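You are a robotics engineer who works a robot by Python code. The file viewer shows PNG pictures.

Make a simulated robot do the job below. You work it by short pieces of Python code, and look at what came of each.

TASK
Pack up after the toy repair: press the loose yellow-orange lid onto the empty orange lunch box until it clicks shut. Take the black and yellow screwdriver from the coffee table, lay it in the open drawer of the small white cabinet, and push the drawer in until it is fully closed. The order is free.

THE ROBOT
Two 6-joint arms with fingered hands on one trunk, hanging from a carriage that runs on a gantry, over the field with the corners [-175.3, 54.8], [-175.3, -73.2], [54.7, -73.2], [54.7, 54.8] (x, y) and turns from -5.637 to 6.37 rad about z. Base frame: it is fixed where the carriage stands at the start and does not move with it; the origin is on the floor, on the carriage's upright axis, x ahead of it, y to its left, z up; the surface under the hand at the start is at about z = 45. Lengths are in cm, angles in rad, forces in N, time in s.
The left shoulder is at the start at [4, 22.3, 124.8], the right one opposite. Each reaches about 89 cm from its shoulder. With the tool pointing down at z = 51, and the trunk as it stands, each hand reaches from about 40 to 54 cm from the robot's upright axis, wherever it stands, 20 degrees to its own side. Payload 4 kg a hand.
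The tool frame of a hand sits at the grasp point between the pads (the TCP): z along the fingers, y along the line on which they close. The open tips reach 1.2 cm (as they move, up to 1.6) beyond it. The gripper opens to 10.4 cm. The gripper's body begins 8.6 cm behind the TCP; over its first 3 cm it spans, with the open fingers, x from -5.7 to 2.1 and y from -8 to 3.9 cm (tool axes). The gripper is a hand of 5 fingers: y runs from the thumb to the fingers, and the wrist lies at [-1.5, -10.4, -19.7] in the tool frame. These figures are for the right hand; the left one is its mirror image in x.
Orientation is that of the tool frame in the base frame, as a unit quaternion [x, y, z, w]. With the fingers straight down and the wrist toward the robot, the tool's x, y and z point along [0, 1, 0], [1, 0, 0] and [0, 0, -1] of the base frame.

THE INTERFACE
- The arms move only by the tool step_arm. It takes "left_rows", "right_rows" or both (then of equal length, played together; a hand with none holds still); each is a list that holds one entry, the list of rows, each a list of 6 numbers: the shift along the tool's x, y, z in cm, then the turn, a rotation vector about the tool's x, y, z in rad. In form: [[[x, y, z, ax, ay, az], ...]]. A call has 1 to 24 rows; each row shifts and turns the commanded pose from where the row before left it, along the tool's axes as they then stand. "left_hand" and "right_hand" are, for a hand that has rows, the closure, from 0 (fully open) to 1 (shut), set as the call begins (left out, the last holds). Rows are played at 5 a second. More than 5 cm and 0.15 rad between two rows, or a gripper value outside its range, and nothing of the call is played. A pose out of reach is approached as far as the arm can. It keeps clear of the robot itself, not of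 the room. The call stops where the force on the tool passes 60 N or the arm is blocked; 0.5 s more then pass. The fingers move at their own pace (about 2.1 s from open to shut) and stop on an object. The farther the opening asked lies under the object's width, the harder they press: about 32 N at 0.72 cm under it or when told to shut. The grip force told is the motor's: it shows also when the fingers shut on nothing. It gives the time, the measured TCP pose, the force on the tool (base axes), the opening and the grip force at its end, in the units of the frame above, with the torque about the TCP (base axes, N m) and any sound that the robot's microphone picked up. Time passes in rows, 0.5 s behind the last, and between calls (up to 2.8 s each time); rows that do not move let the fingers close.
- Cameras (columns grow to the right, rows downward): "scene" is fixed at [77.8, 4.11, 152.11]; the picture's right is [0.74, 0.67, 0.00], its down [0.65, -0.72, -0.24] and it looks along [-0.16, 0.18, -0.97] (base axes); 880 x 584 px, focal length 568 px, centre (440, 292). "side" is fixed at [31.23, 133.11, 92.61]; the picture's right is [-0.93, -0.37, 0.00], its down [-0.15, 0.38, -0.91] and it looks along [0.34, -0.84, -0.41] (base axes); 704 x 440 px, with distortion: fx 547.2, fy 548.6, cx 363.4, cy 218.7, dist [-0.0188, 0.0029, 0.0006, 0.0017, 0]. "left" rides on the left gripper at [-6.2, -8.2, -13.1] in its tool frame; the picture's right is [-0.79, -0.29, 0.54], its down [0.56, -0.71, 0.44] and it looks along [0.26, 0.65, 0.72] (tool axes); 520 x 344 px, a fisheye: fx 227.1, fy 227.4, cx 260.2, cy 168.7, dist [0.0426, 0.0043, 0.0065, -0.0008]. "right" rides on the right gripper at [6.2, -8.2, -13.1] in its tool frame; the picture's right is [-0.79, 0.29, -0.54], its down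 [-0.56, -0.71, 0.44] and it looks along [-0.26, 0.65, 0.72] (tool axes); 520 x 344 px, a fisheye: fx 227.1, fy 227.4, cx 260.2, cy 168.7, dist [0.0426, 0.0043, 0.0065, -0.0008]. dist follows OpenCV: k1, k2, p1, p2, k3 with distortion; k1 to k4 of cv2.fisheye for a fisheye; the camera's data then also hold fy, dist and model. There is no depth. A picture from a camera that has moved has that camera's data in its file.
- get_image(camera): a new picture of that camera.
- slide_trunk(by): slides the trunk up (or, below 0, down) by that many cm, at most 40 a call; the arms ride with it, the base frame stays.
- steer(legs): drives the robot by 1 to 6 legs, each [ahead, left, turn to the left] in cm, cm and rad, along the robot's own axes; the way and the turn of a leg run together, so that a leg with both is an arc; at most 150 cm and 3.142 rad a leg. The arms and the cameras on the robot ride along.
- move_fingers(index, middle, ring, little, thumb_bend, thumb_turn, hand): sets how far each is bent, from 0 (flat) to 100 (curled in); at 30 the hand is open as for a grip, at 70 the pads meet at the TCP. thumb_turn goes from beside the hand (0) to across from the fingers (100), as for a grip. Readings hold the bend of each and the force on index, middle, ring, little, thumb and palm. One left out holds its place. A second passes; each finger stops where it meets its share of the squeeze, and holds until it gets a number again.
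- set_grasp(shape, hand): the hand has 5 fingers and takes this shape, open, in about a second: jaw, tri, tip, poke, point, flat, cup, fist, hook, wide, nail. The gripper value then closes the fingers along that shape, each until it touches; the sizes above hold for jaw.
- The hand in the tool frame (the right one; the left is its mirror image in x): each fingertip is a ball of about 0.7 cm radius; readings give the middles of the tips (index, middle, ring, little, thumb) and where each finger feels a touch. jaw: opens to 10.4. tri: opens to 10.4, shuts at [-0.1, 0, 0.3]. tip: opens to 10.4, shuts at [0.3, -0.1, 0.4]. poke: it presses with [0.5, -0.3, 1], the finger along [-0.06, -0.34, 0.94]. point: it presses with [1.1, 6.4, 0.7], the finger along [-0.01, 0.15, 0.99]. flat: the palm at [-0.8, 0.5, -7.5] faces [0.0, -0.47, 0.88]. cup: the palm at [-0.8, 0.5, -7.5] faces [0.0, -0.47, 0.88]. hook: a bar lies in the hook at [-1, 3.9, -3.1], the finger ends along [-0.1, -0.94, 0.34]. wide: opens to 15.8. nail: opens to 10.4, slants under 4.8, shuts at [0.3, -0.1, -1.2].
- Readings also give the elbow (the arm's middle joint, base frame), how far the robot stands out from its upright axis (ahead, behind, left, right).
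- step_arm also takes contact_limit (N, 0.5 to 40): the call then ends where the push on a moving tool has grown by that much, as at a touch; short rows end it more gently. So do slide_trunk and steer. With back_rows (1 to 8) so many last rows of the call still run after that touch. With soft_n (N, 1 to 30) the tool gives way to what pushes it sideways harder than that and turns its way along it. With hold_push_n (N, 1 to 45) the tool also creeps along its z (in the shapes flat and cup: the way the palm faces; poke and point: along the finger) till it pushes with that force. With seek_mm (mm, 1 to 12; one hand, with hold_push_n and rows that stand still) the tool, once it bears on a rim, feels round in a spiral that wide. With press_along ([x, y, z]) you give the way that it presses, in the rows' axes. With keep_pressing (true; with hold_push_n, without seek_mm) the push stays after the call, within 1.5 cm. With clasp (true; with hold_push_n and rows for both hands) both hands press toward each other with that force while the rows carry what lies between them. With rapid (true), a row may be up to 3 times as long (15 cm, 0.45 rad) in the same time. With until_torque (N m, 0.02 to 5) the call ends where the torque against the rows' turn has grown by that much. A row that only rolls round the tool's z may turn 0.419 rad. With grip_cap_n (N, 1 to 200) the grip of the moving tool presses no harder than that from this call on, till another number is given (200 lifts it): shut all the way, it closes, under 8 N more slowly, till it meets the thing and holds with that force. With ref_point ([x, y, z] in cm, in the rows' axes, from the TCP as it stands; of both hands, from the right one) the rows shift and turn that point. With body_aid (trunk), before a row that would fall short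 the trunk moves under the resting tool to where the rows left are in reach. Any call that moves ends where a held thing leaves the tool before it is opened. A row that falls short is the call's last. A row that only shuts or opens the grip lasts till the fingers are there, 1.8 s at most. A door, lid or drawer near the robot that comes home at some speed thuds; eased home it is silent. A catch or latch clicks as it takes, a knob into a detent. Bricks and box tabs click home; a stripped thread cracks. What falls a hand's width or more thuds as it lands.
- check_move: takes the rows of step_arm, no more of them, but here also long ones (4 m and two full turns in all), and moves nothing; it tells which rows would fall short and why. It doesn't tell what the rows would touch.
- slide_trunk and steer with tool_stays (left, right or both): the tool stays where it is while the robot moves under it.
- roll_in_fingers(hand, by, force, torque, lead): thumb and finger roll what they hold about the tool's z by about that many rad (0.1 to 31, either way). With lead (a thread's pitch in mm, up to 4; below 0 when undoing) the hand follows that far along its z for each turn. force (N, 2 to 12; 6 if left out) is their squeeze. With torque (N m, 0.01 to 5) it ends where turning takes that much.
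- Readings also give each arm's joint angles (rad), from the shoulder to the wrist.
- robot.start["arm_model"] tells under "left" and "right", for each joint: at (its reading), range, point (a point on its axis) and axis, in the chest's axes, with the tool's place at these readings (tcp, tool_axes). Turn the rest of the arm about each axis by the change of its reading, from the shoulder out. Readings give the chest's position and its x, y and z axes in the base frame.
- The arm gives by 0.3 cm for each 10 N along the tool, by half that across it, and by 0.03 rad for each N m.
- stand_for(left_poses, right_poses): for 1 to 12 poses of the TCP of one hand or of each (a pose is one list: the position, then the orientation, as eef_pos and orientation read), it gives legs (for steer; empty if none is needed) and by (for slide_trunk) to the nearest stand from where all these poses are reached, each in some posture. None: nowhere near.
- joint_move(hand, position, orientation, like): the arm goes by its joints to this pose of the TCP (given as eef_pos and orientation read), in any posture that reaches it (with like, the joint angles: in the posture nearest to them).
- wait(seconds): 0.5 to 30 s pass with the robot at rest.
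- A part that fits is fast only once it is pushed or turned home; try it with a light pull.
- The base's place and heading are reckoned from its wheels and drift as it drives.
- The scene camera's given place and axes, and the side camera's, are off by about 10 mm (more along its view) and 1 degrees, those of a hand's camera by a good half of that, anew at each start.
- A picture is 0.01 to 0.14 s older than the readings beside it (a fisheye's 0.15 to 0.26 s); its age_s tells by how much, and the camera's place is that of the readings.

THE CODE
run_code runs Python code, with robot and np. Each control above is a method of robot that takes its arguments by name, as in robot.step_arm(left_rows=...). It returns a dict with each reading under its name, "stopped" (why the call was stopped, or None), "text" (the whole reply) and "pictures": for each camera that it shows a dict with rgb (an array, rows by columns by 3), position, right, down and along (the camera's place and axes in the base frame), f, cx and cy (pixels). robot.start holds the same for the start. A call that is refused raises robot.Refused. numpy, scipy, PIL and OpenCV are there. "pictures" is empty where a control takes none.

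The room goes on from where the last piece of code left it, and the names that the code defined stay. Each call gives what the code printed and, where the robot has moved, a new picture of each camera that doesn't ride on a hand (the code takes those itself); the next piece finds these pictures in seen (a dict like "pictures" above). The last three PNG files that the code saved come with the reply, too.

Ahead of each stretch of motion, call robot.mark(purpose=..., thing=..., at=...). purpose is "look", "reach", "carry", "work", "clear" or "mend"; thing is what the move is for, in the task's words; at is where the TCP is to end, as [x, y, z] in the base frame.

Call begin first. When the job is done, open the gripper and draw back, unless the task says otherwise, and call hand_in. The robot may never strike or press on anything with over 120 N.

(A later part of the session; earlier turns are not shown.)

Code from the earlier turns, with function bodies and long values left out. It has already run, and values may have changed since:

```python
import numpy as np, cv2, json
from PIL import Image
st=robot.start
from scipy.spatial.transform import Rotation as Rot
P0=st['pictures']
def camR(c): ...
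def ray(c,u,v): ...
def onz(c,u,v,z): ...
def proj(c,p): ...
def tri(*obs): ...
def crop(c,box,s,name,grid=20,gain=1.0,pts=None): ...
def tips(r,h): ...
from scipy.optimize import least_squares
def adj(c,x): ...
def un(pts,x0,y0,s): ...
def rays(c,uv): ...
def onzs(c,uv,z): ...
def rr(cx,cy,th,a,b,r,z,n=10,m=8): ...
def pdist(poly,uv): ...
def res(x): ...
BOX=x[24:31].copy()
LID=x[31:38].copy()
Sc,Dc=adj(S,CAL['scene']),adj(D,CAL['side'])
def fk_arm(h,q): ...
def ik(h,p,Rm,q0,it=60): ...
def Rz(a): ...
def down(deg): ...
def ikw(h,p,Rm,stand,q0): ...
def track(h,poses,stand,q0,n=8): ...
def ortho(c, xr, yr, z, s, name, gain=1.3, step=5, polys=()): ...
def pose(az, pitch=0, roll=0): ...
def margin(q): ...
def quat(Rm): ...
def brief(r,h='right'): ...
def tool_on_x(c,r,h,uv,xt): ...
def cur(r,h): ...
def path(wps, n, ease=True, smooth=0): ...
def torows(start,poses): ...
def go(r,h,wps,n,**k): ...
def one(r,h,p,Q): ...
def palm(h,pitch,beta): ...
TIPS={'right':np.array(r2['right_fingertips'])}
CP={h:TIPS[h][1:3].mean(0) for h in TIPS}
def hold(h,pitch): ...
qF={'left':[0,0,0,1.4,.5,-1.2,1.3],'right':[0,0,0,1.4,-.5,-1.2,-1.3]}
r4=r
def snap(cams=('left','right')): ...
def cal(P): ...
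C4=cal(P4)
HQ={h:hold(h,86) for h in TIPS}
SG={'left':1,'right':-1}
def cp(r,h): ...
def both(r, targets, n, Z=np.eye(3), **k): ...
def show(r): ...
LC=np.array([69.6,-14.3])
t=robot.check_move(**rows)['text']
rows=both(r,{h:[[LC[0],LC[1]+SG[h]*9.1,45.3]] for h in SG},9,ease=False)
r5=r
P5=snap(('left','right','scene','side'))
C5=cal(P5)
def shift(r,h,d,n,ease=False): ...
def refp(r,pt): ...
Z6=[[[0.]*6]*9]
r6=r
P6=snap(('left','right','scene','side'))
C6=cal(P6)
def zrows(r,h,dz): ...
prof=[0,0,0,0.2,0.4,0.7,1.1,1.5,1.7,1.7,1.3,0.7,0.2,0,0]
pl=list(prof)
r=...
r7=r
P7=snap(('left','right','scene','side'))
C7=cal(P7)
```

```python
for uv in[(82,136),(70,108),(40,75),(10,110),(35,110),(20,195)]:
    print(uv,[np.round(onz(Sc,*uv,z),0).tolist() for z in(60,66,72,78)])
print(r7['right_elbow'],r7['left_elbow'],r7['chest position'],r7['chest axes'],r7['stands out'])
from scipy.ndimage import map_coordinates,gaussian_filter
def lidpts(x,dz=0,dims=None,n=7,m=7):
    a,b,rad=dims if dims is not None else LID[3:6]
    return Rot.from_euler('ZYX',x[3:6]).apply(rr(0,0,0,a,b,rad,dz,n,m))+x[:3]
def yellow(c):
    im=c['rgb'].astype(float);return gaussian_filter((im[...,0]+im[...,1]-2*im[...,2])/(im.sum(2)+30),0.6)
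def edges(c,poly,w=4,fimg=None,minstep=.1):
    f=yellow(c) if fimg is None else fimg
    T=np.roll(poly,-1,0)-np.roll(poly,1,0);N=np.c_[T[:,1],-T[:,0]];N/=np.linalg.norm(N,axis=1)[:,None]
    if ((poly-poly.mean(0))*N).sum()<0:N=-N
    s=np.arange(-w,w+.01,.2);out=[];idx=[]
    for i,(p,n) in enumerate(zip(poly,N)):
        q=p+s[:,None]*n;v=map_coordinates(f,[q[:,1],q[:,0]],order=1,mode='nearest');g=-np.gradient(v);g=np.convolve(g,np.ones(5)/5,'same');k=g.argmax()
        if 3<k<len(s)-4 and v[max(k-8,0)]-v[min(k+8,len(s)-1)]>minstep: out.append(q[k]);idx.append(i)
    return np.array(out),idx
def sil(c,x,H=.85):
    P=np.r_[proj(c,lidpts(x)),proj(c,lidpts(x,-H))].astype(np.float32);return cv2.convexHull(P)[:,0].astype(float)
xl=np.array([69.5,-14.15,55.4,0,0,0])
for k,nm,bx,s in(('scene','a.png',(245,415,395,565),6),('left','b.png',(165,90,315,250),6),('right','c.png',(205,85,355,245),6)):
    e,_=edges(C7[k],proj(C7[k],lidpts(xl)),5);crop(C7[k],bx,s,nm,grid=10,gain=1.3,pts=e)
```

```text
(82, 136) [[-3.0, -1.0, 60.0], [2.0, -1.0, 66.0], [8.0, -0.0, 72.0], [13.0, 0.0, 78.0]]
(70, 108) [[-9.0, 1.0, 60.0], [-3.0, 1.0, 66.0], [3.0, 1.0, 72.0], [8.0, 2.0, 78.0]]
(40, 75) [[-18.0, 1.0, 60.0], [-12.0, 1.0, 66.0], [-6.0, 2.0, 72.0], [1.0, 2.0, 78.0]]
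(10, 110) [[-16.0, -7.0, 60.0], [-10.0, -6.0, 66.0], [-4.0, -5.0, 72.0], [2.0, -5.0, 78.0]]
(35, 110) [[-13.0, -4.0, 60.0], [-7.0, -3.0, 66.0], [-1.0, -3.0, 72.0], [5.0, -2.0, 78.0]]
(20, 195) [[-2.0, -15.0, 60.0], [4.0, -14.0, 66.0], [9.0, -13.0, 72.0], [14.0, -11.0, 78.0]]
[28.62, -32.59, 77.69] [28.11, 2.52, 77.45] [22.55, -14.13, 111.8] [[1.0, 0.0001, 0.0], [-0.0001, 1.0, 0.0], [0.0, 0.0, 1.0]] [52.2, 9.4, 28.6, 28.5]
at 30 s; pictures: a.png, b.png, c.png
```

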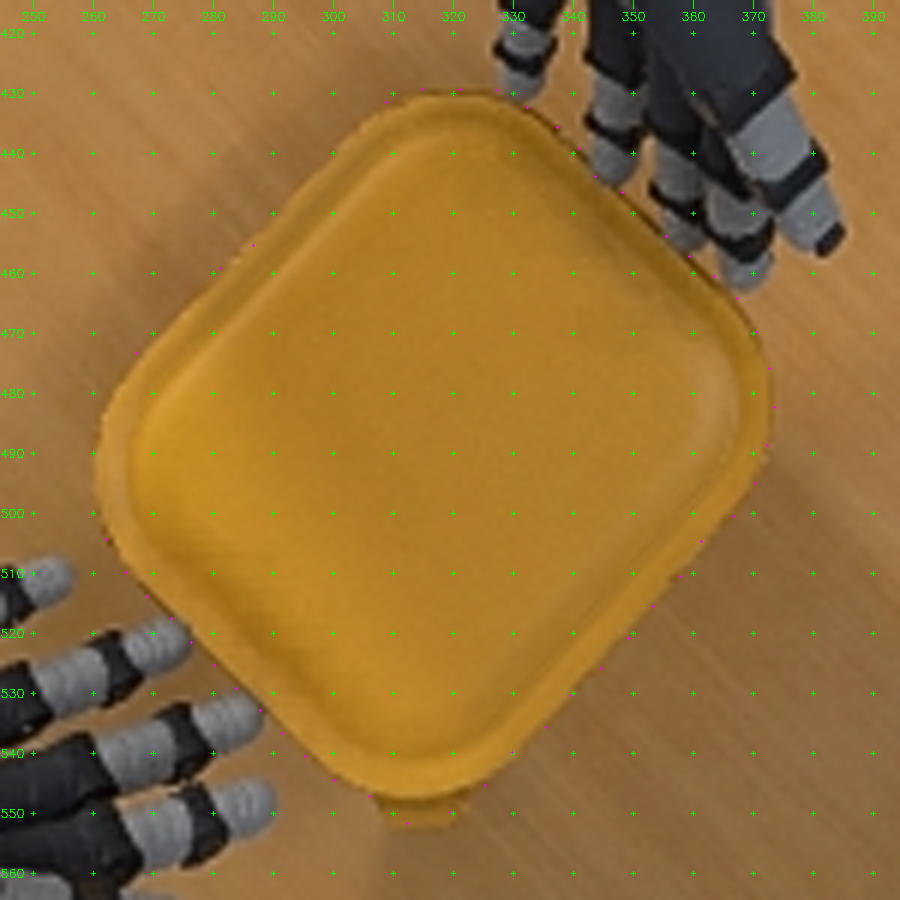

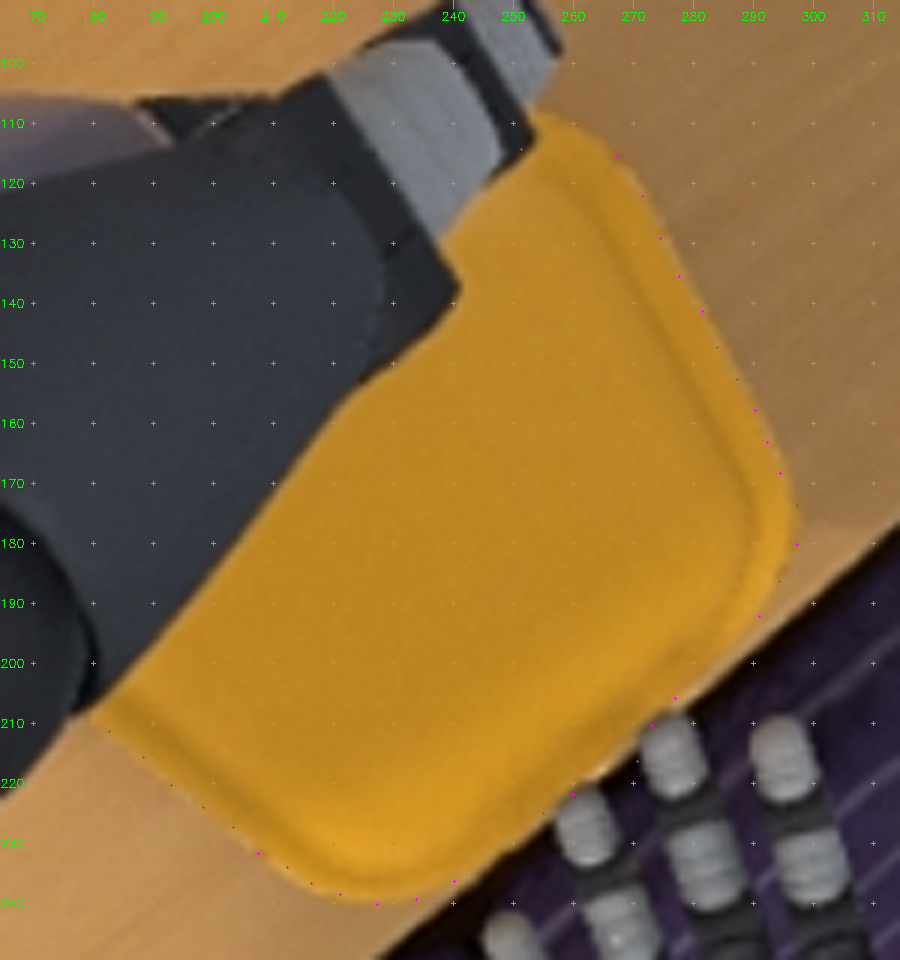

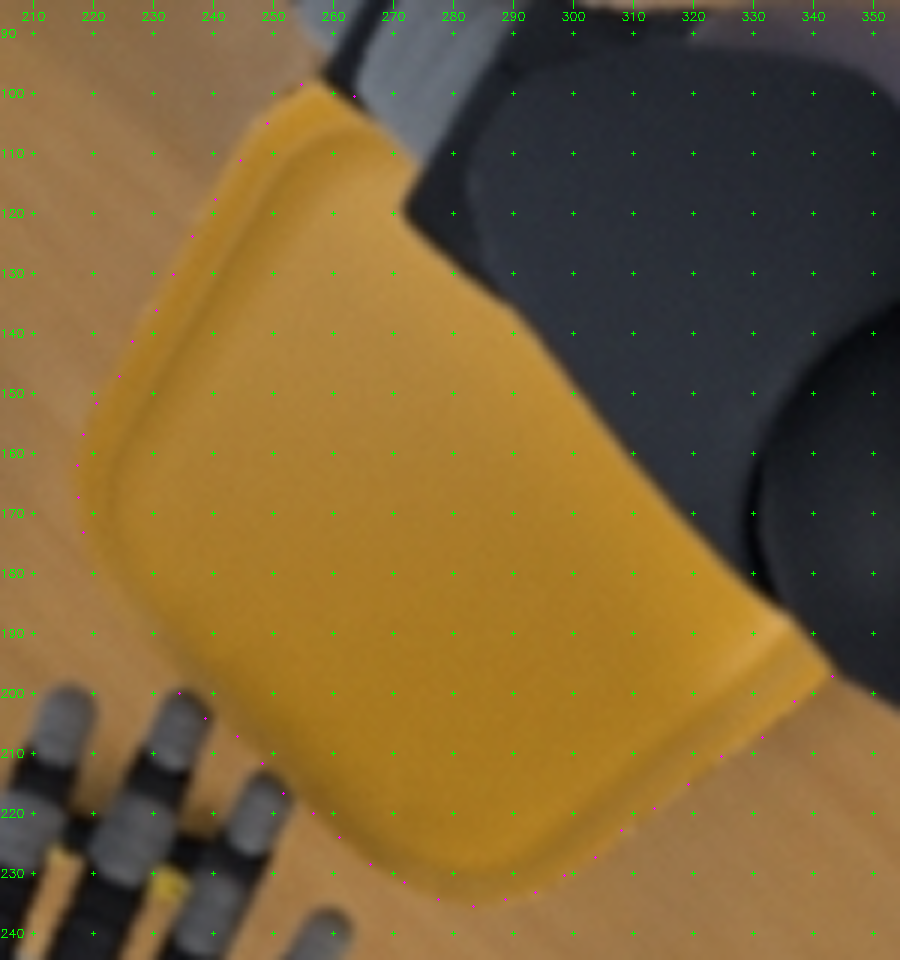

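```python
def fitlid(C,x0,cams=('scene','side'),H=.85,w=(5,3,2.5),masks={},prior=None,verbose=True):
    x=np.array(x0,float)
    for ww in w:
        E={}
        for k in cams:
            s=sil(C[k],x,H);cl=np.r_[s,s[:1]];d=np.r_[0,np.cumsum(np.linalg.norm(np.diff(cl,axis=0),axis=1))];t=np.linspace(0,d[-1],90,endpoint=False)
            e,_=edges(C[k],np.c_[np.interp(t,d,cl[:,0]),np.interp(t,d,cl[:,1])],ww)
            if k in masks: e=e[[masks[k](*p) for p in e]]
            E[k]=e
        def f(y):
            r=[pdist(sil(C[k],y,H),E[k])/.4 for k in cams]
            if prior is not None: r.append((y-prior[0])/prior[1])
            return np.concatenate(r)
        s=least_squares(f,x,loss='cauchy',diff_step=None,x_scale=[1,1,1,.1,.1,.1],jac=lambda y:np.array([(f(y+d)-f(y-d))/(2*d.sum()) for d in np.diag([.02,.02,.02,.002,.002,.002])]).T);x=s.x
    if verbose: print('lid',np.round(x[:3],2),'yaw,pitch,roll deg',np.round(np.degrees(x[3:]),2),{k:(len(E[k]),round(float(np.median(np.abs(pdist(sil(C[k],x,H),E[k])))),2)) for k in cams})
    return x,E
C0c=cal(P0)
xt,_=fitlid(C0c,[69.5,-14.3,45.8,0,0,0]);xt,_=fitlid(C4,[69.5,-14.3,45.8,0,0,0])
xl,E=fitlid(C7,xl)
crop(C7['side'],(390,100,470,135),12,'a.png',grid=10,gain=1.2,pts=np.r_[proj(C7['side'],lidpts(xl)),proj(C7['side'],lidpts(xl,-.85))])
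# drive
b=np.array(r7['chest position'][:2]);dth=BOX[2]-xl[3]
b2=BOX[:2]-Rz(dth)[:2,:2]@(xl[:2]-b);print('stand2',b2,dth)
def leg(d,th):
    if abs(th)<1e-6: return [float(d[0]),float(d[1]),0.]
    V=np.array([[np.sin(th),-(1-np.cos(th))],[1-np.cos(th),np.sin(th)]])/th;a=np.linalg.solve(V,d);return [float(a[0]),float(a[1]),float(th)]
l1=np.array([-4.,26.]);legs=[leg(l1,0),leg(b2-b-l1,dth)];print(legs)
```

```text
lid [ 69.26 -14.09  46.04] yaw,pitch,roll deg [ 0.13 -0.44 -0.65] {'scene': (47, 0.24), 'side': (85, 0.17)}
lid [ 69.26 -14.1   46.06] yaw,pitch,roll deg [ 0.   -0.45 -0.73] {'scene': (52, 0.3), 'side': (89, 0.28)}
lid [ 69.63 -14.13  55.56] yaw,pitch,roll deg [ 1.27  1.42 -1.98] {'scene': (67, 0.39), 'side': (75, 0.32)}
stand2 [ 4.584 44.852] -0.5037612968268783
[[-4.0, 26.0, 0.0], [-21.977348170898207, 28.76386205117323, -0.5037612968268783]]
at 30 s; pictures: a.png
```

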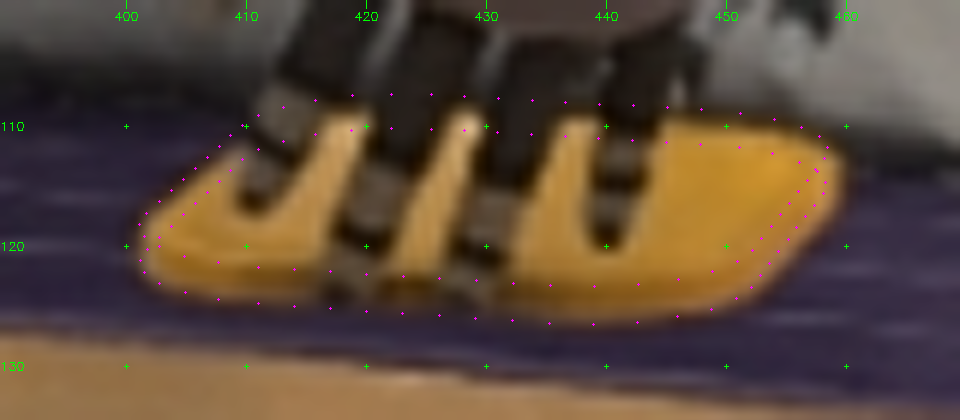

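```python
xt,E=fitlid(C0c,[69.5,-14.3,45.8,0,0,0])
def crop2(c,box,s,name,sets,gain=1.3):
    x0,y0,x1,y1=box
    im=cv2.resize(np.clip(c['rgb'][y0:y1,x0:x1]*float(gain),0,255).astype(np.uint8),None,fx=s,fy=s,interpolation=cv2.INTER_CUBIC)
    for pts,col in zip(sets,[(255,0,255),(0,255,255),(0,255,0),(255,255,255)]):
        for u,v in pts: cv2.circle(im,(int((u-x0+.5)*s),int((v-y0+.5)*s)),2,col,-1)
    Image.fromarray(im).save(name)
crop2(C0c['scene'],(268,422,388,548),8,'a.png',[E['scene'],sil(C0c['scene'],xt)])
crop2(C0c['side'],(395,132,465,168),14,'b.png',[E['side'],sil(C0c['side'],xt)])
```

```text
lid [ 69.26 -14.09  46.04] yaw,pitch,roll deg [ 0.13 -0.44 -0.65] {'scene': (47, 0.24), 'side': (85, 0.17)}
at 30 s; pictures: a.png, b.png
```

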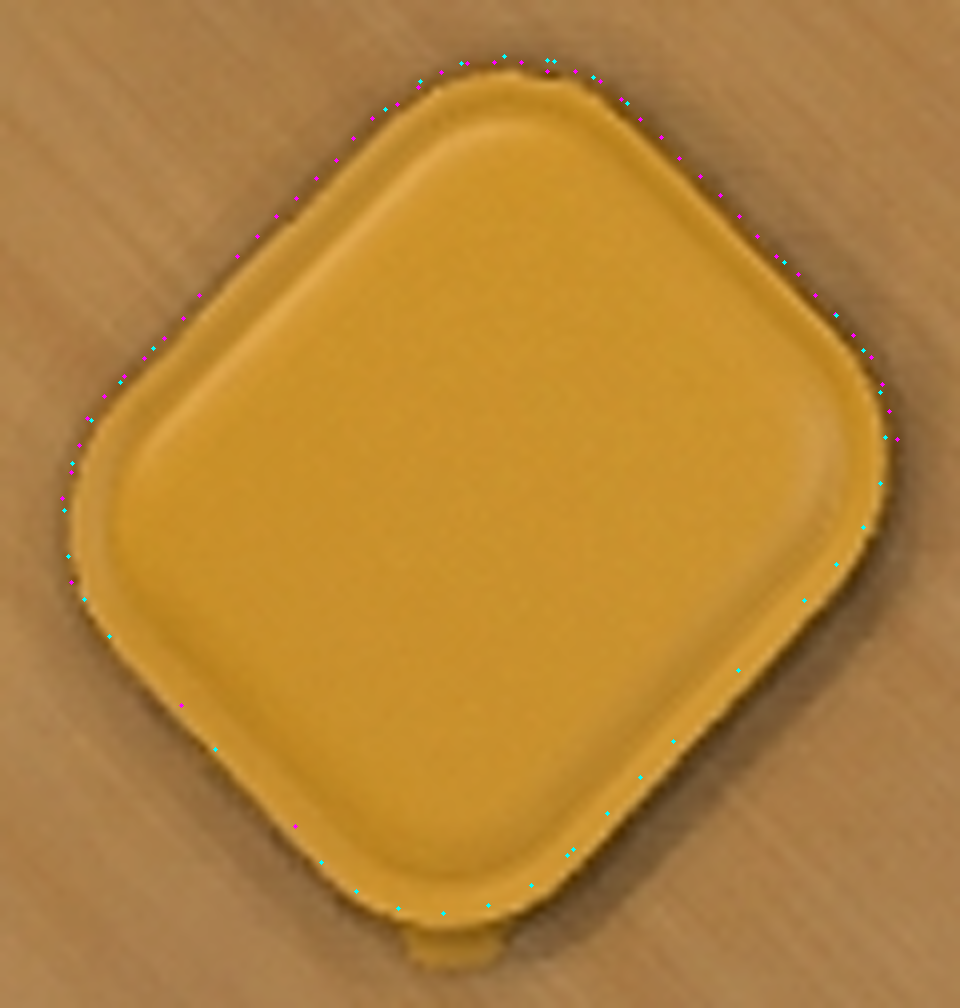

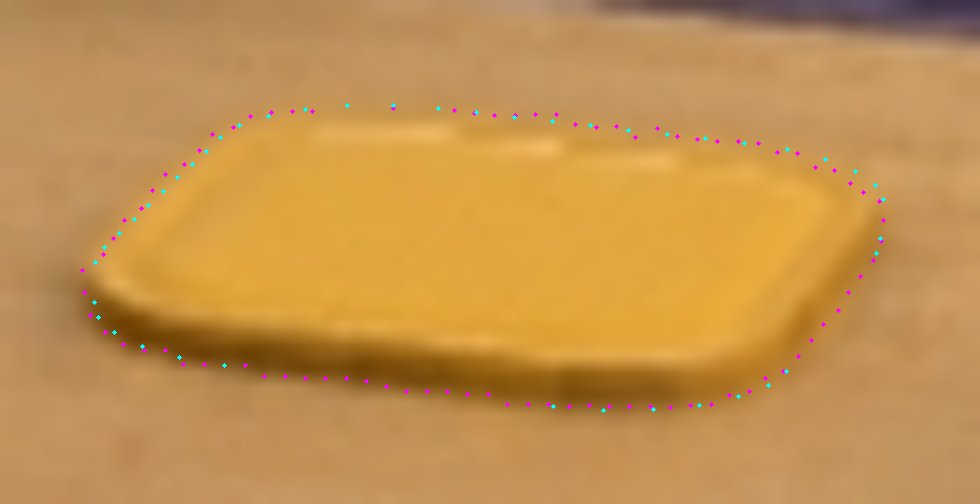

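```python
b2=BOX[:2]-Rz(-.5)[:2,:2]@(np.array([69.6,-14.15])-b)
legs=[leg(l1,0),leg(b2-b-l1,-.5)];print(b2,legs)
r=robot.steer(legs=legs);show(r);r8=r;print(r['robot x, y, heading'],r['chest position'],r['chest axes'])
P8=snap(('left','right','scene','side'));C8=cal(P8)
crop(C8['scene'],(290,170,450,320),6,'a.png',grid=10,gain=1.3,pts=proj(C8['scene'],np.r_[tips(r,'left'),tips(r,'right'),rr(*BOX)]))
crop(C8['side'],(435,130,555,235),8,'b.png',grid=10,gain=1.3,pts=proj(C8['side'],np.r_[tips(r,'left'),tips(r,'right'),rr(*BOX)]))
Image.fromarray(cv2.resize(np.hstack([P8['left']['rgb'][60:290,150:360],P8['right']['rgb'][60:290,160:370]]),None,fx=3,fy=3,interpolation=cv2.INTER_CUBIC)).save('c.png')
```

```text
[ 4.535 44.696] [[-4.0, 26.0, 0.0], [-21.928232781649758, 28.635360959253735, -0.5]]
stopped None t 34.0 {}
left tips [[50.88, 28.03, 55.63], [48.51, 29.47, 55.63]] F [0.3, -0.2, 0.0] ff [0.1, 0.0, 0.0, 0.0, 0.1, 0.0] loc [[1.03, 10.53, -1.67], [3.56, 9.71, -2.46]]
right tips [[43.59, 14.26, 55.53], [41.21, 15.49, 55.42]] F [-0.1, -0.2, -0.8] ff [0.0, 0.0, 0.1, 0.1, 0.0, 0.0] loc [[-0.99, 10.55, -1.87], [-3.49, 9.7, -2.35]]
[5.1, 44.44, -0.506] [4.86, 44.5, 111.78] [[0.8757, -0.4828, 0.0001], [0.4828, 0.8757, -0.0002], [0.0, 0.0002, 1.0]]
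at 34 s; pictures: scene, side, a.png, b.png, c.png
```

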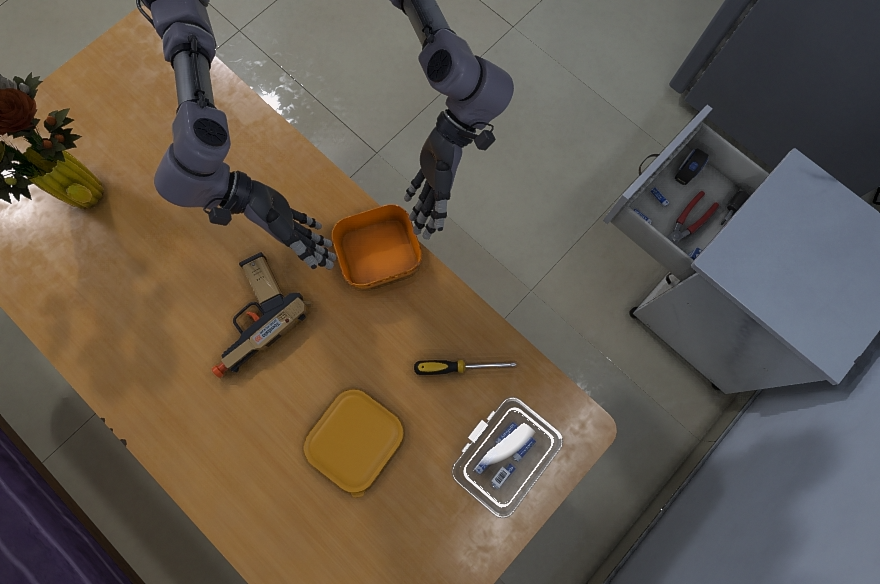

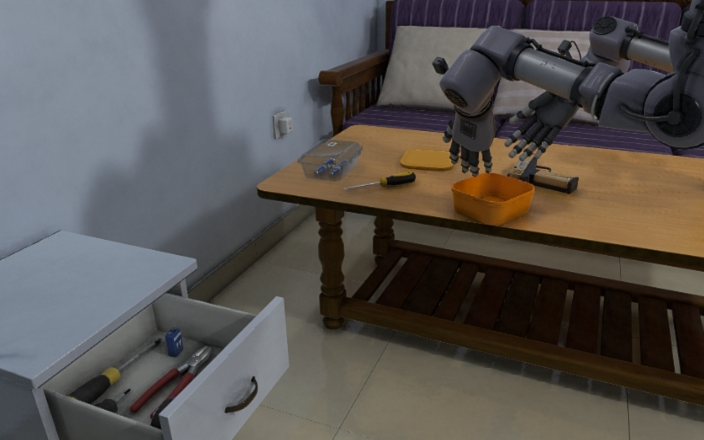

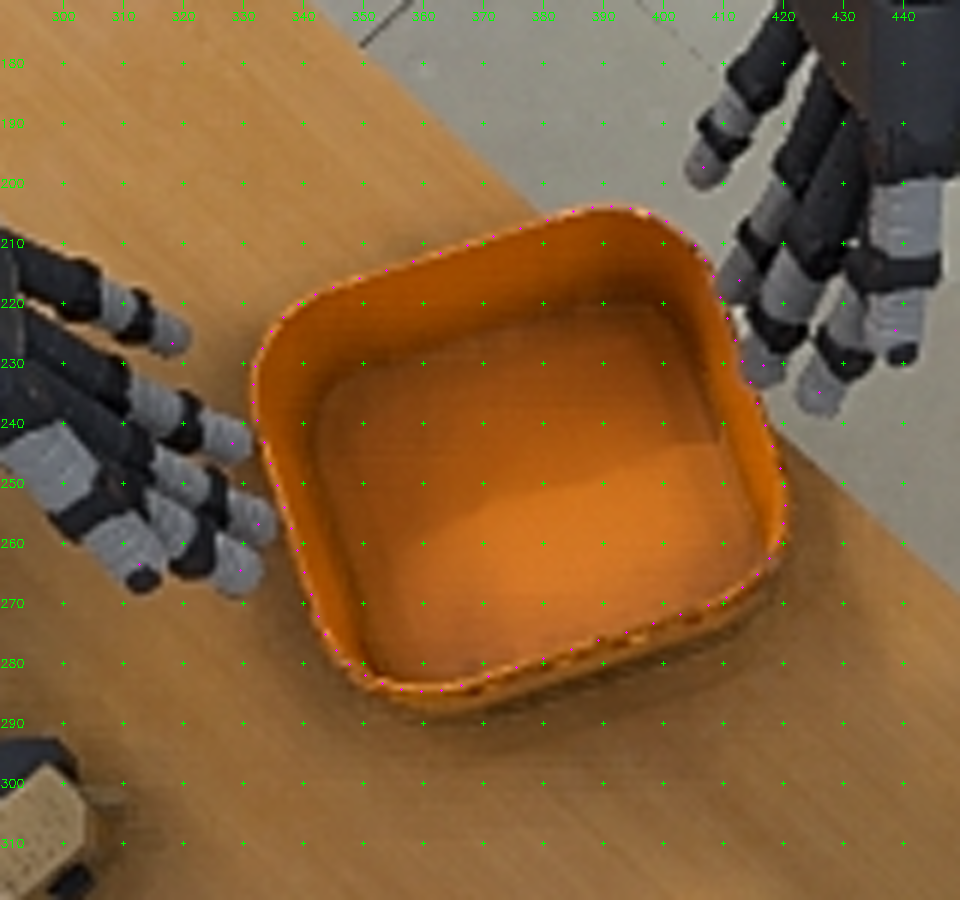

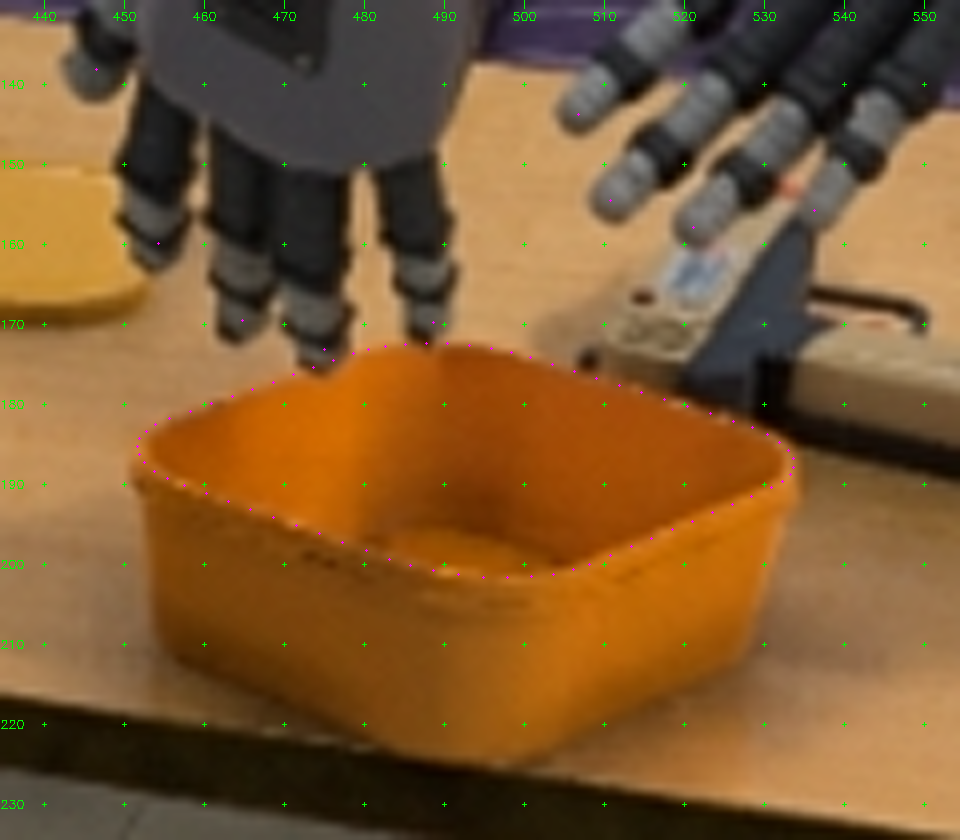

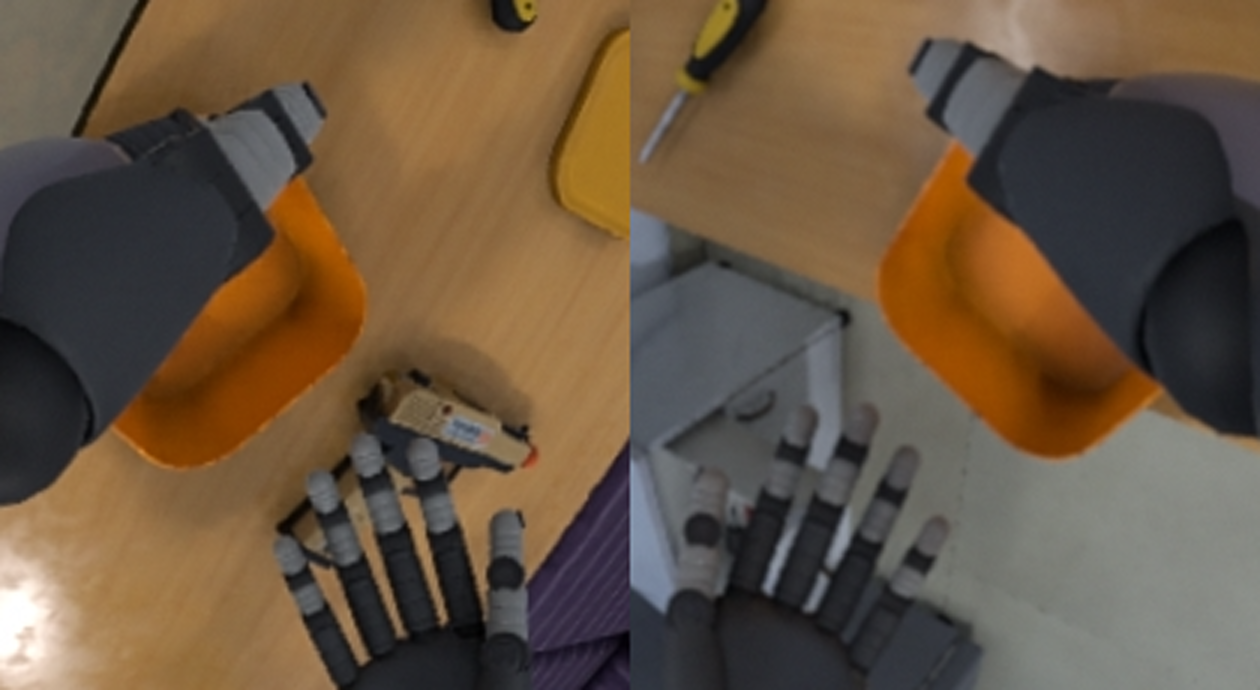

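```python
print(r8['text'][-900:])
def lum(c):
    im=c['rgb'].astype(float);return (im[...,0]+im[...,1]-1.2*im[...,2])/255
def fit_top(c,x0,z,w=(4,2.5,2),dims=None,minstep=.03):
    x=np.array(x0,float);f_=lum(c)
    for ww in w:
        e,_=edges(c,proj(c,lidpts([x[0],x[1],z,x[2],0,0],dims=dims)),ww,fimg=f_,minstep=minstep)
        g=lambda y:pdist(proj(c,lidpts([y[0],y[1],z,y[2],0,0],dims=dims)),e)-y[3]
        s=least_squares(g,np.r_[x[:3],0],loss='cauchy',f_scale=.4);x=s.x[:3]
    print(np.round(x[:2],2),'yaw',round(np.degrees(x[2]),2),'size px',round(s.x[3],2),len(e),round(float(np.median(np.abs(s.fun))),2));return x,e
fit_top(C0c['scene'],[69.5,-14.3,0],45.78)
p=onz(C8['scene'],354,441,45.8);xn,e=fit_top(C8['scene'],[p[0],p[1],0],45.78,w=(6,4,2.5,2))
crop2(C8['scene'],(295,380,415,505),7,'a.png',[e,proj(C8['scene'],lidpts([xn[0],xn[1],45.78,xn[2],0,0]))])
for pitch in(78,80,104,108):
  Q=hold('left',pitch)
  for d,lat,z in[(46,8.3,63),(46,8.3,67),(46,8.3,73)]:
    p=np.array([d,lat,z])-Q@CP['left'];q,e_=ikw('left',p,Q,(0,0,0,124.7),qF['left'])
    print(pitch,d,lat,z,np.round(q,2),round(e_,1),'wrist',np.round(Q@(np.array([1.5,-10.4,-19.7])-CP['left']),1),'elbow',np.round(fk_arm('left',q)[2][3],0))
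```

```text
-4.7]]
left_joint angles: [-0.042, -0.155, 0.0, 1.815, 0.641, -1.351, 1.593]
left_elbow: [18.13, 56.76, 77.76]
right_eef_pos: [42.74, 18.1, 65.55]
right_orientation: [0.723, -0.1, 0.34, -0.594]
right_wrist_force: [-0.1, -0.2, -0.8]
right_torque: [-0.02, 0.02, 0.03]
right_grip_width: 0.02
right_grasp_force: 0.2
right_shape: flat
right_bend: [0.0, 0.0, 0.0, 0.0, 32.0, 0.0]
right_finger forces: [0.0, 0.0, 0.1, 0.1, 0.0, 0.0]
right_fingertips: [[1.49, 9.56, -2.39], [-0.99, 10.55, -1.87], [-3.49, 9.7, -2.35], [-5.86, 7.66, -3.66], [4.07, 5.69, -4.68]]
right_joint angles: [-0.03, -0.12, 0.0, 1.794, 0.712, -1.37, 1.492]
right_elbow: [1.68, 25.7, 77.62]
trunk travel left (down, up): [-29.1, 50.9]
robot x, y, heading: [5.1, 44.44, -0.506]
stands out: [52.2, 9.4, 28.6, 28.5]
chest position: [4.86, 44.5, 111.78]
chest axes: [[0.8757, -0.4828, 0.0001], [0.4828, 0.8757, -0.0002], [0.0, 0.0002, 1.0]]
[ 69.56 -14.29] yaw 0.05 size px 0.09 56 0.18
[67.55 -5.98] yaw 7.58 size px 0.08 56 0.18
78 46 8.3 63 [-0.06 -0.22  0.    1.68  0.48 -1.24  1.48] 0.0 wrist [-9.8 11.3 22.4] elbow [  5.  15. -34.]
78 46 8.3 67 [-0.06 -0.25  0.    1.8   0.43 -1.35  1.53] 0.0 wrist [-9.8 11.3 22.4] elbow [  5.  14. -33.]
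78 46 8.3 73 [-0.05 -0.31  0.    1.97  0.37 -1.52  1.59] 0.0 wrist [-9.8 11.3 22.4] elbow [  6.  12. -33.]
80 46 8.3 63 [-0.06 -0.19  0.    1.67  0.53 -1.23  1.48] 0.0 wrist [-9.8 12.  22.1] elbow [  5.  16. -34.]
80 46 8.3 67 [-0.06 -0.22  0.    1.81  0.49 -1.34  1.54] 0.0 wrist [-9.8 12.  22.1] elbow [  5.  15. -34.]
80 46 8.3 73 [-0.05 -0.27  0.    1.97  0.43 -1.51  1.61] 0.0 wrist [-9.8 12.  22.1] elbow [  5.  13. -33.]
104 46 8.3 63 [-0.02  0.08  0.    1.5   1.24 -1.15  1.37] 0.0 wrist [-9.8 19.6 15.7] elbow [  6.  25. -34.]
104 46 8.3 67 [-0.06  0.08  0.    1.67  1.2  -1.19  1.5 ] 0.0 wrist [-9.8 19.6 15.7] elbow [  5.  25. -34.]
104 46 8.3 73 [-0.08  0.09  0.    1.87  1.14 -1.26  1.69] 0.0 wrist [-9.8 19.6 15.7] elbow [  4.  25. -34.]
108 46 8.3 63 [-0.    0.11  0.    1.44  1.36 -1.15  1.32] 0.0 wrist [-9.8 20.6 14.4] elbow [  7.  26. -34.]
108 46 8.3 67 [-0.05  0.12  0.    1.61  1.32 -1.18  1.46] 0.0 wrist [-9.8 20.6 14.4] elbow [  5.  26. -34.]
108 46 8.3 73 [-0.08  0.14  0.    1.83  1.26 -1.23  1.66] 0.0 wrist [-9.8 20.6 14.4] elbow [  4.  27. -34.]
at 34 s; pictures: a.png
```

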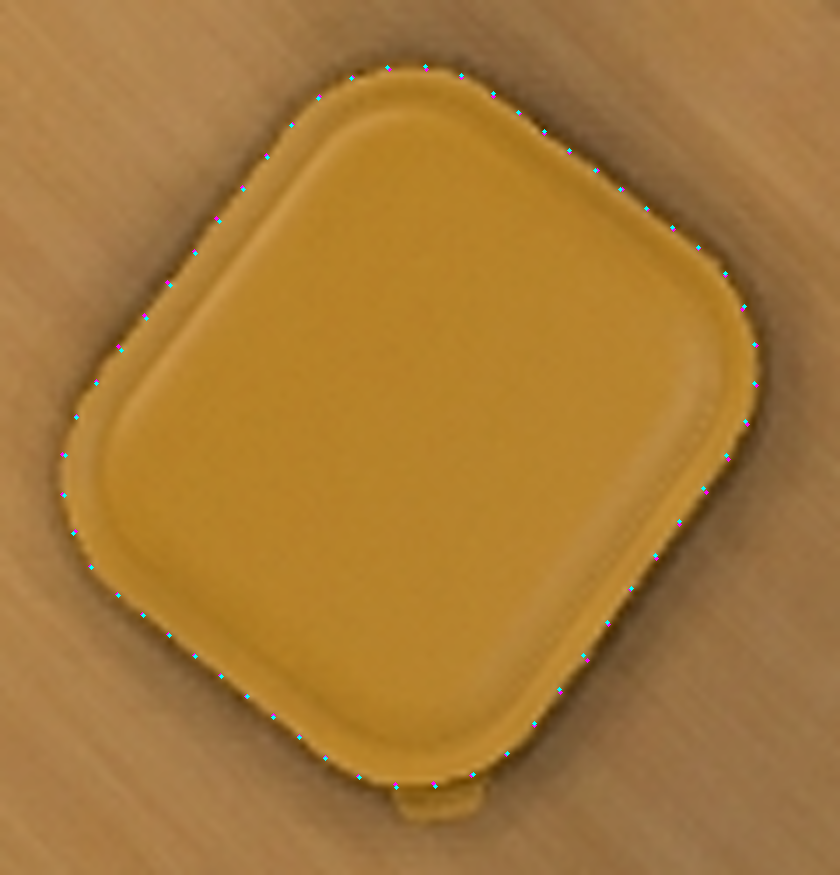

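```python
robot.mark(purpose='mend',thing='yellow-orange lid',at=[67.6,-10.5,56])
def basepose(r): a=r['chest axes'][0];return np.array(r['chest position'][:2]),np.arctan2(a[1],a[0])
b,hd=basepose(r8);b1=xn[:2]-47*np.array([np.cos(xn[2]),np.sin(xn[2])])
mid=np.array([19.,14.])
legs=[leg(Rz(-hd)[:2,:2]@(mid-b),xn[2]-hd),leg(Rz(-xn[2])[:2,:2]@(b1-mid),0)];print(b1,legs)
r=robot.steer(legs=legs);show(r);r9=r;print(basepose(r))
P9=snap(('left','right','scene','side'));C9=cal(P9)
xw=[xn[0],xn[1],45.78,xn[2],0,0]
crop(C9['scene'],(230,350,430,550),5,'c.png',gain=1.3,pts=proj(C9['scene'],np.r_[tips(r,'left'),tips(r,'right')]))
crop2(C9['left'],(160,60,340,260),5,'a.png',[proj(C9['left'],lidpts(xw))])
crop2(C9['right'],(180,60,360,260),5,'b.png',[proj(C9['right'],lidpts(xw))])
```

```text
[ 20.958 -12.182] [[19.863767109599184, -27.830203170829968, 0.6361633538226212], [-1.512551727187792, -26.211095393287763, 0.0]]
stopped None t 38.3 {}
left tips [[67.7, 1.96, 55.61], [64.94, 1.72, 55.61]] F [0.4, 0.2, 0.1] ff [0.0, 0.0, 0.1, 0.1, 0.0, 0.0] loc [[1.03, 10.53, -1.67], [3.56, 9.71, -2.46]]
right tips [[69.96, -13.34, 55.6], [67.31, -13.76, 55.48]] F [0.0, -0.5, 0.2] ff [0.1, 0.0, 0.0, 0.0, 0.1, 0.0] loc [[-0.99, 10.55, -1.87], [-3.49, 9.7, -2.35]]
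(array([ 20.83, -12.03]), np.float64(0.13076738929075346))
at 38 s; pictures: scene, side, c.png, a.png, b.png
```

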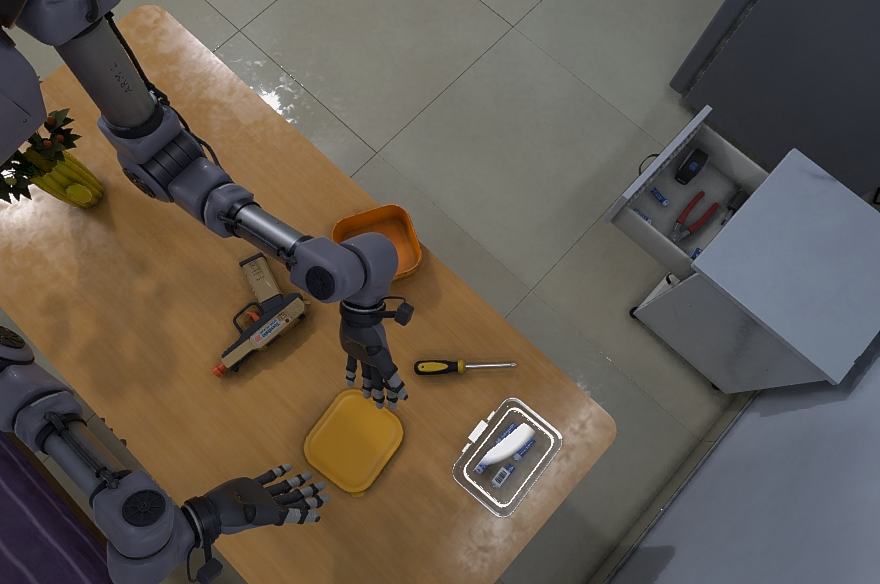

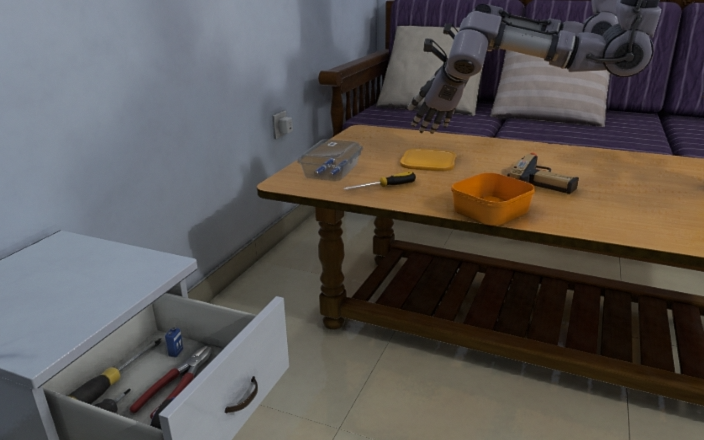

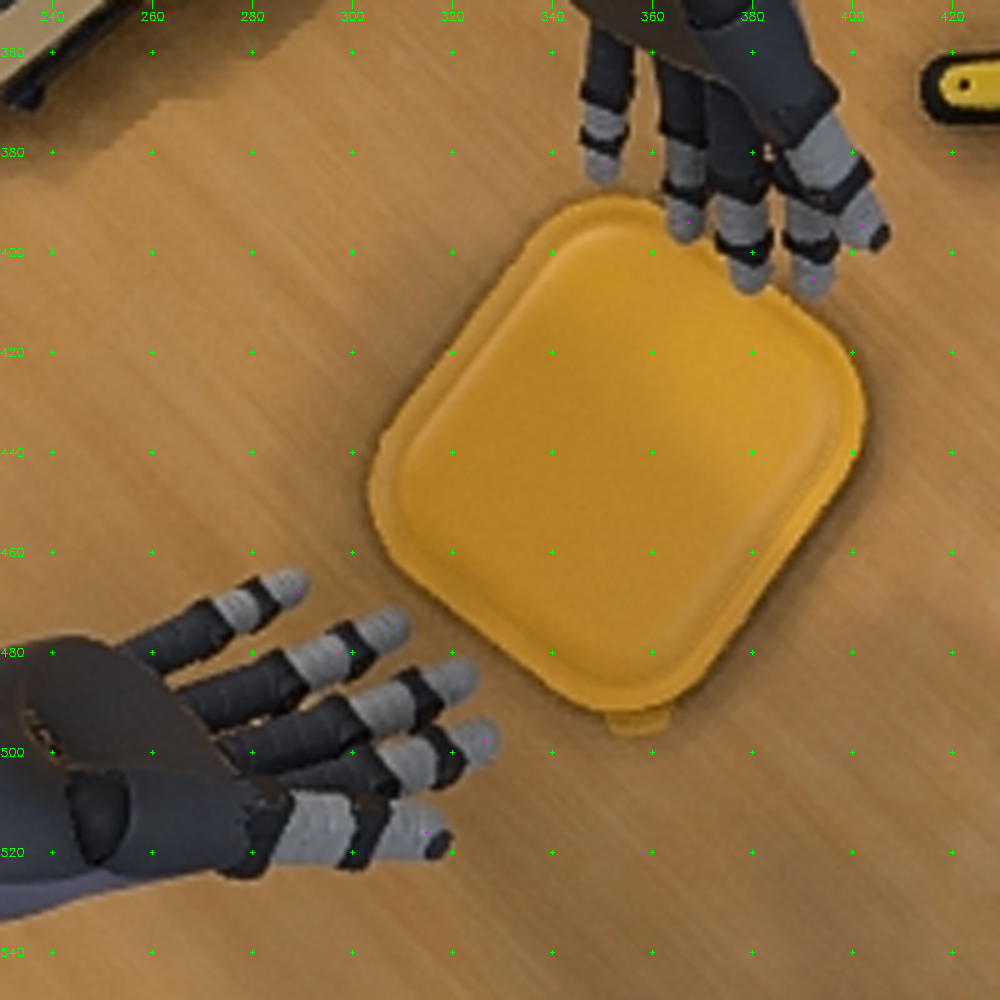

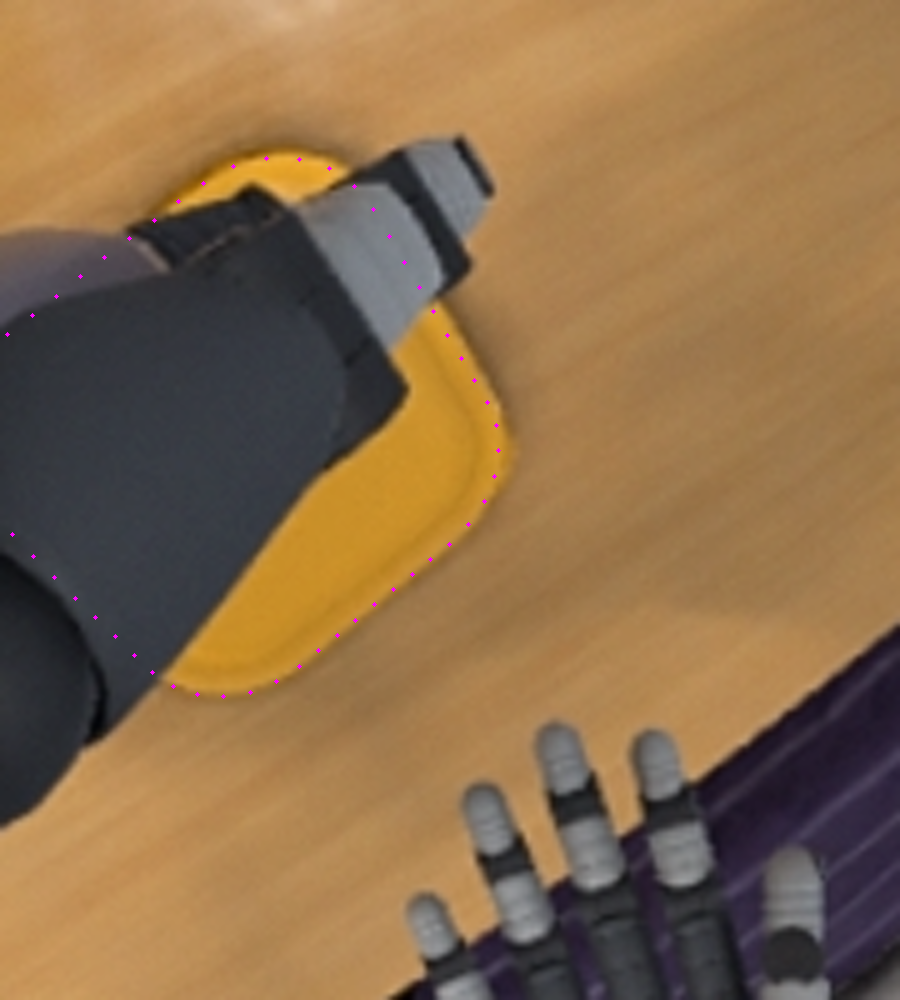

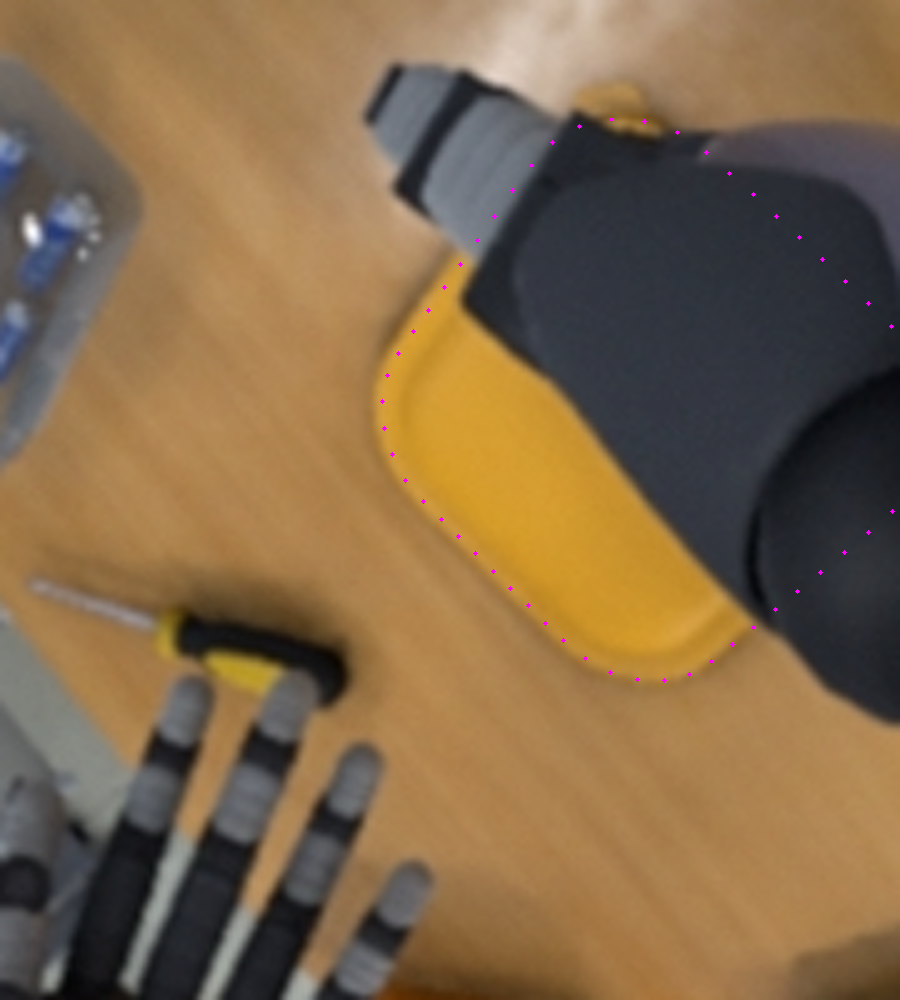

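```python
for h in TIPS: TIPS[h]=np.array(r9[h+'_fingertips']);CP[h]=TIPS[h][1:3].mean(0)
HQ={h:hold(h,80) for h in TIPS}
ZL=Rz(xn[2]);LC=np.array([xn[0]+.13,xn[1]+.03,0])
def side(h,lat,z,c=None,Z=None): return (LC if c is None else c)+(ZL if Z is None else Z)@np.array([0,SG[h]*lat,z])
rows=both(r9,{h:[side(h,9.4,50),side(h,9.0,46.7)] for h in SG},8,Z=ZL,smooth=2)
t=robot.check_move(**rows)['text'];print(t[:200]);assert 'short' not in t
r=robot.step_arm(**rows);show(r)
rows=both(r,{'left':[side('left',8.65,46.1),side('left',8.55,45.68)],'right':[side('right',8.65,46.0),side('right',8.55,45.58)]},5,Z=ZL,ease=False)
for k in rows: rows[k][0]+=[[0.]*6]*2
t=robot.check_move(**rows)['text'];print(t[:200]);assert 'short' not in t
r=robot.step_arm(**rows,contact_limit=14);show(r);r10=r
P=snap(('scene',));c=cal(P)['scene'];crop(c,(280,360,430,520),6,'c.png',gain=1.3,pts=proj(c,np.r_[tips(r,'left'),tips(r,'right')]))
```

```text
every row is in reach
left fingertips at the last pose, as now bent (base frame): [[69.6, 4.3, 48.6], [67.9, 3.1, 46.8], [65.2, 2.7, 46.8], [62.1, 1.9, 48.4], [69.9, 6.1, 53.6]]
right fingertips at th
stopped None t 40.4 {}
left tips [[67.83, 3.31, 46.75], [65.18, 2.74, 46.81]] F [-0.1, 0.1, -0.8] ff [0.1, 0.0, 0.1, 0.0, 0.0, 0.0] loc [[1.07, 10.61, -1.87], [3.56, 9.71, -2.46]]
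right tips [[70.14, -14.86, 46.72], [67.48, -15.21, 46.72]] F [-1.1, -0.2, 0.2] ff [0.0, 0.1, 0.0, 0.1, 0.0, 0.1] loc [[-0.99, 10.55, -1.87], [-3.49, 9.7, -2.35]]
every row is in reach
left fingertips at the last pose, as now bent (base frame): [[69.6, 3.9, 47.5], [67.9, 2.8, 45.6], [65.2, 2.3, 45.6], [62.1, 1.5, 47.2], [69.9, 5.6, 52.5]]
right fingertips at th
stopped None t 42.3 {'left_mean force': [-1.7, 1.29, 6.82], 'left_touch': [None, [1.45, 11.3, -1.68], [3.97, 10.44, -2.23], None, None], 'right_mean force': [-1.35, -2.04, 7.62], 'right_touch': [None, [-1.38, 11.2, -1.71], [-4.04, 10.43, -2.26], None, None]}
left tips [[67.86, 2.91, 45.78], [65.3, 2.27, 45.77]] F [-2.3, 0.6, 7.5] ff [0.0, 7.0, 0.4, 0.1, 0.1, 0.1] loc [[1.03, 10.52, -1.78], [3.49, 9.68, -2.25]]
right tips [[70.08, -14.33, 45.83], [67.42, -14.69, 45.88]] F [-0.8, -0.9, 7.7] ff [0.0, 4.2, 3.3, 0.0, 0.0, 0.0] loc [[-0.99, 10.52, -1.84], [-3.48, 9.64, -2.34]]
at 42 s; pictures: scene, side, c.png
```

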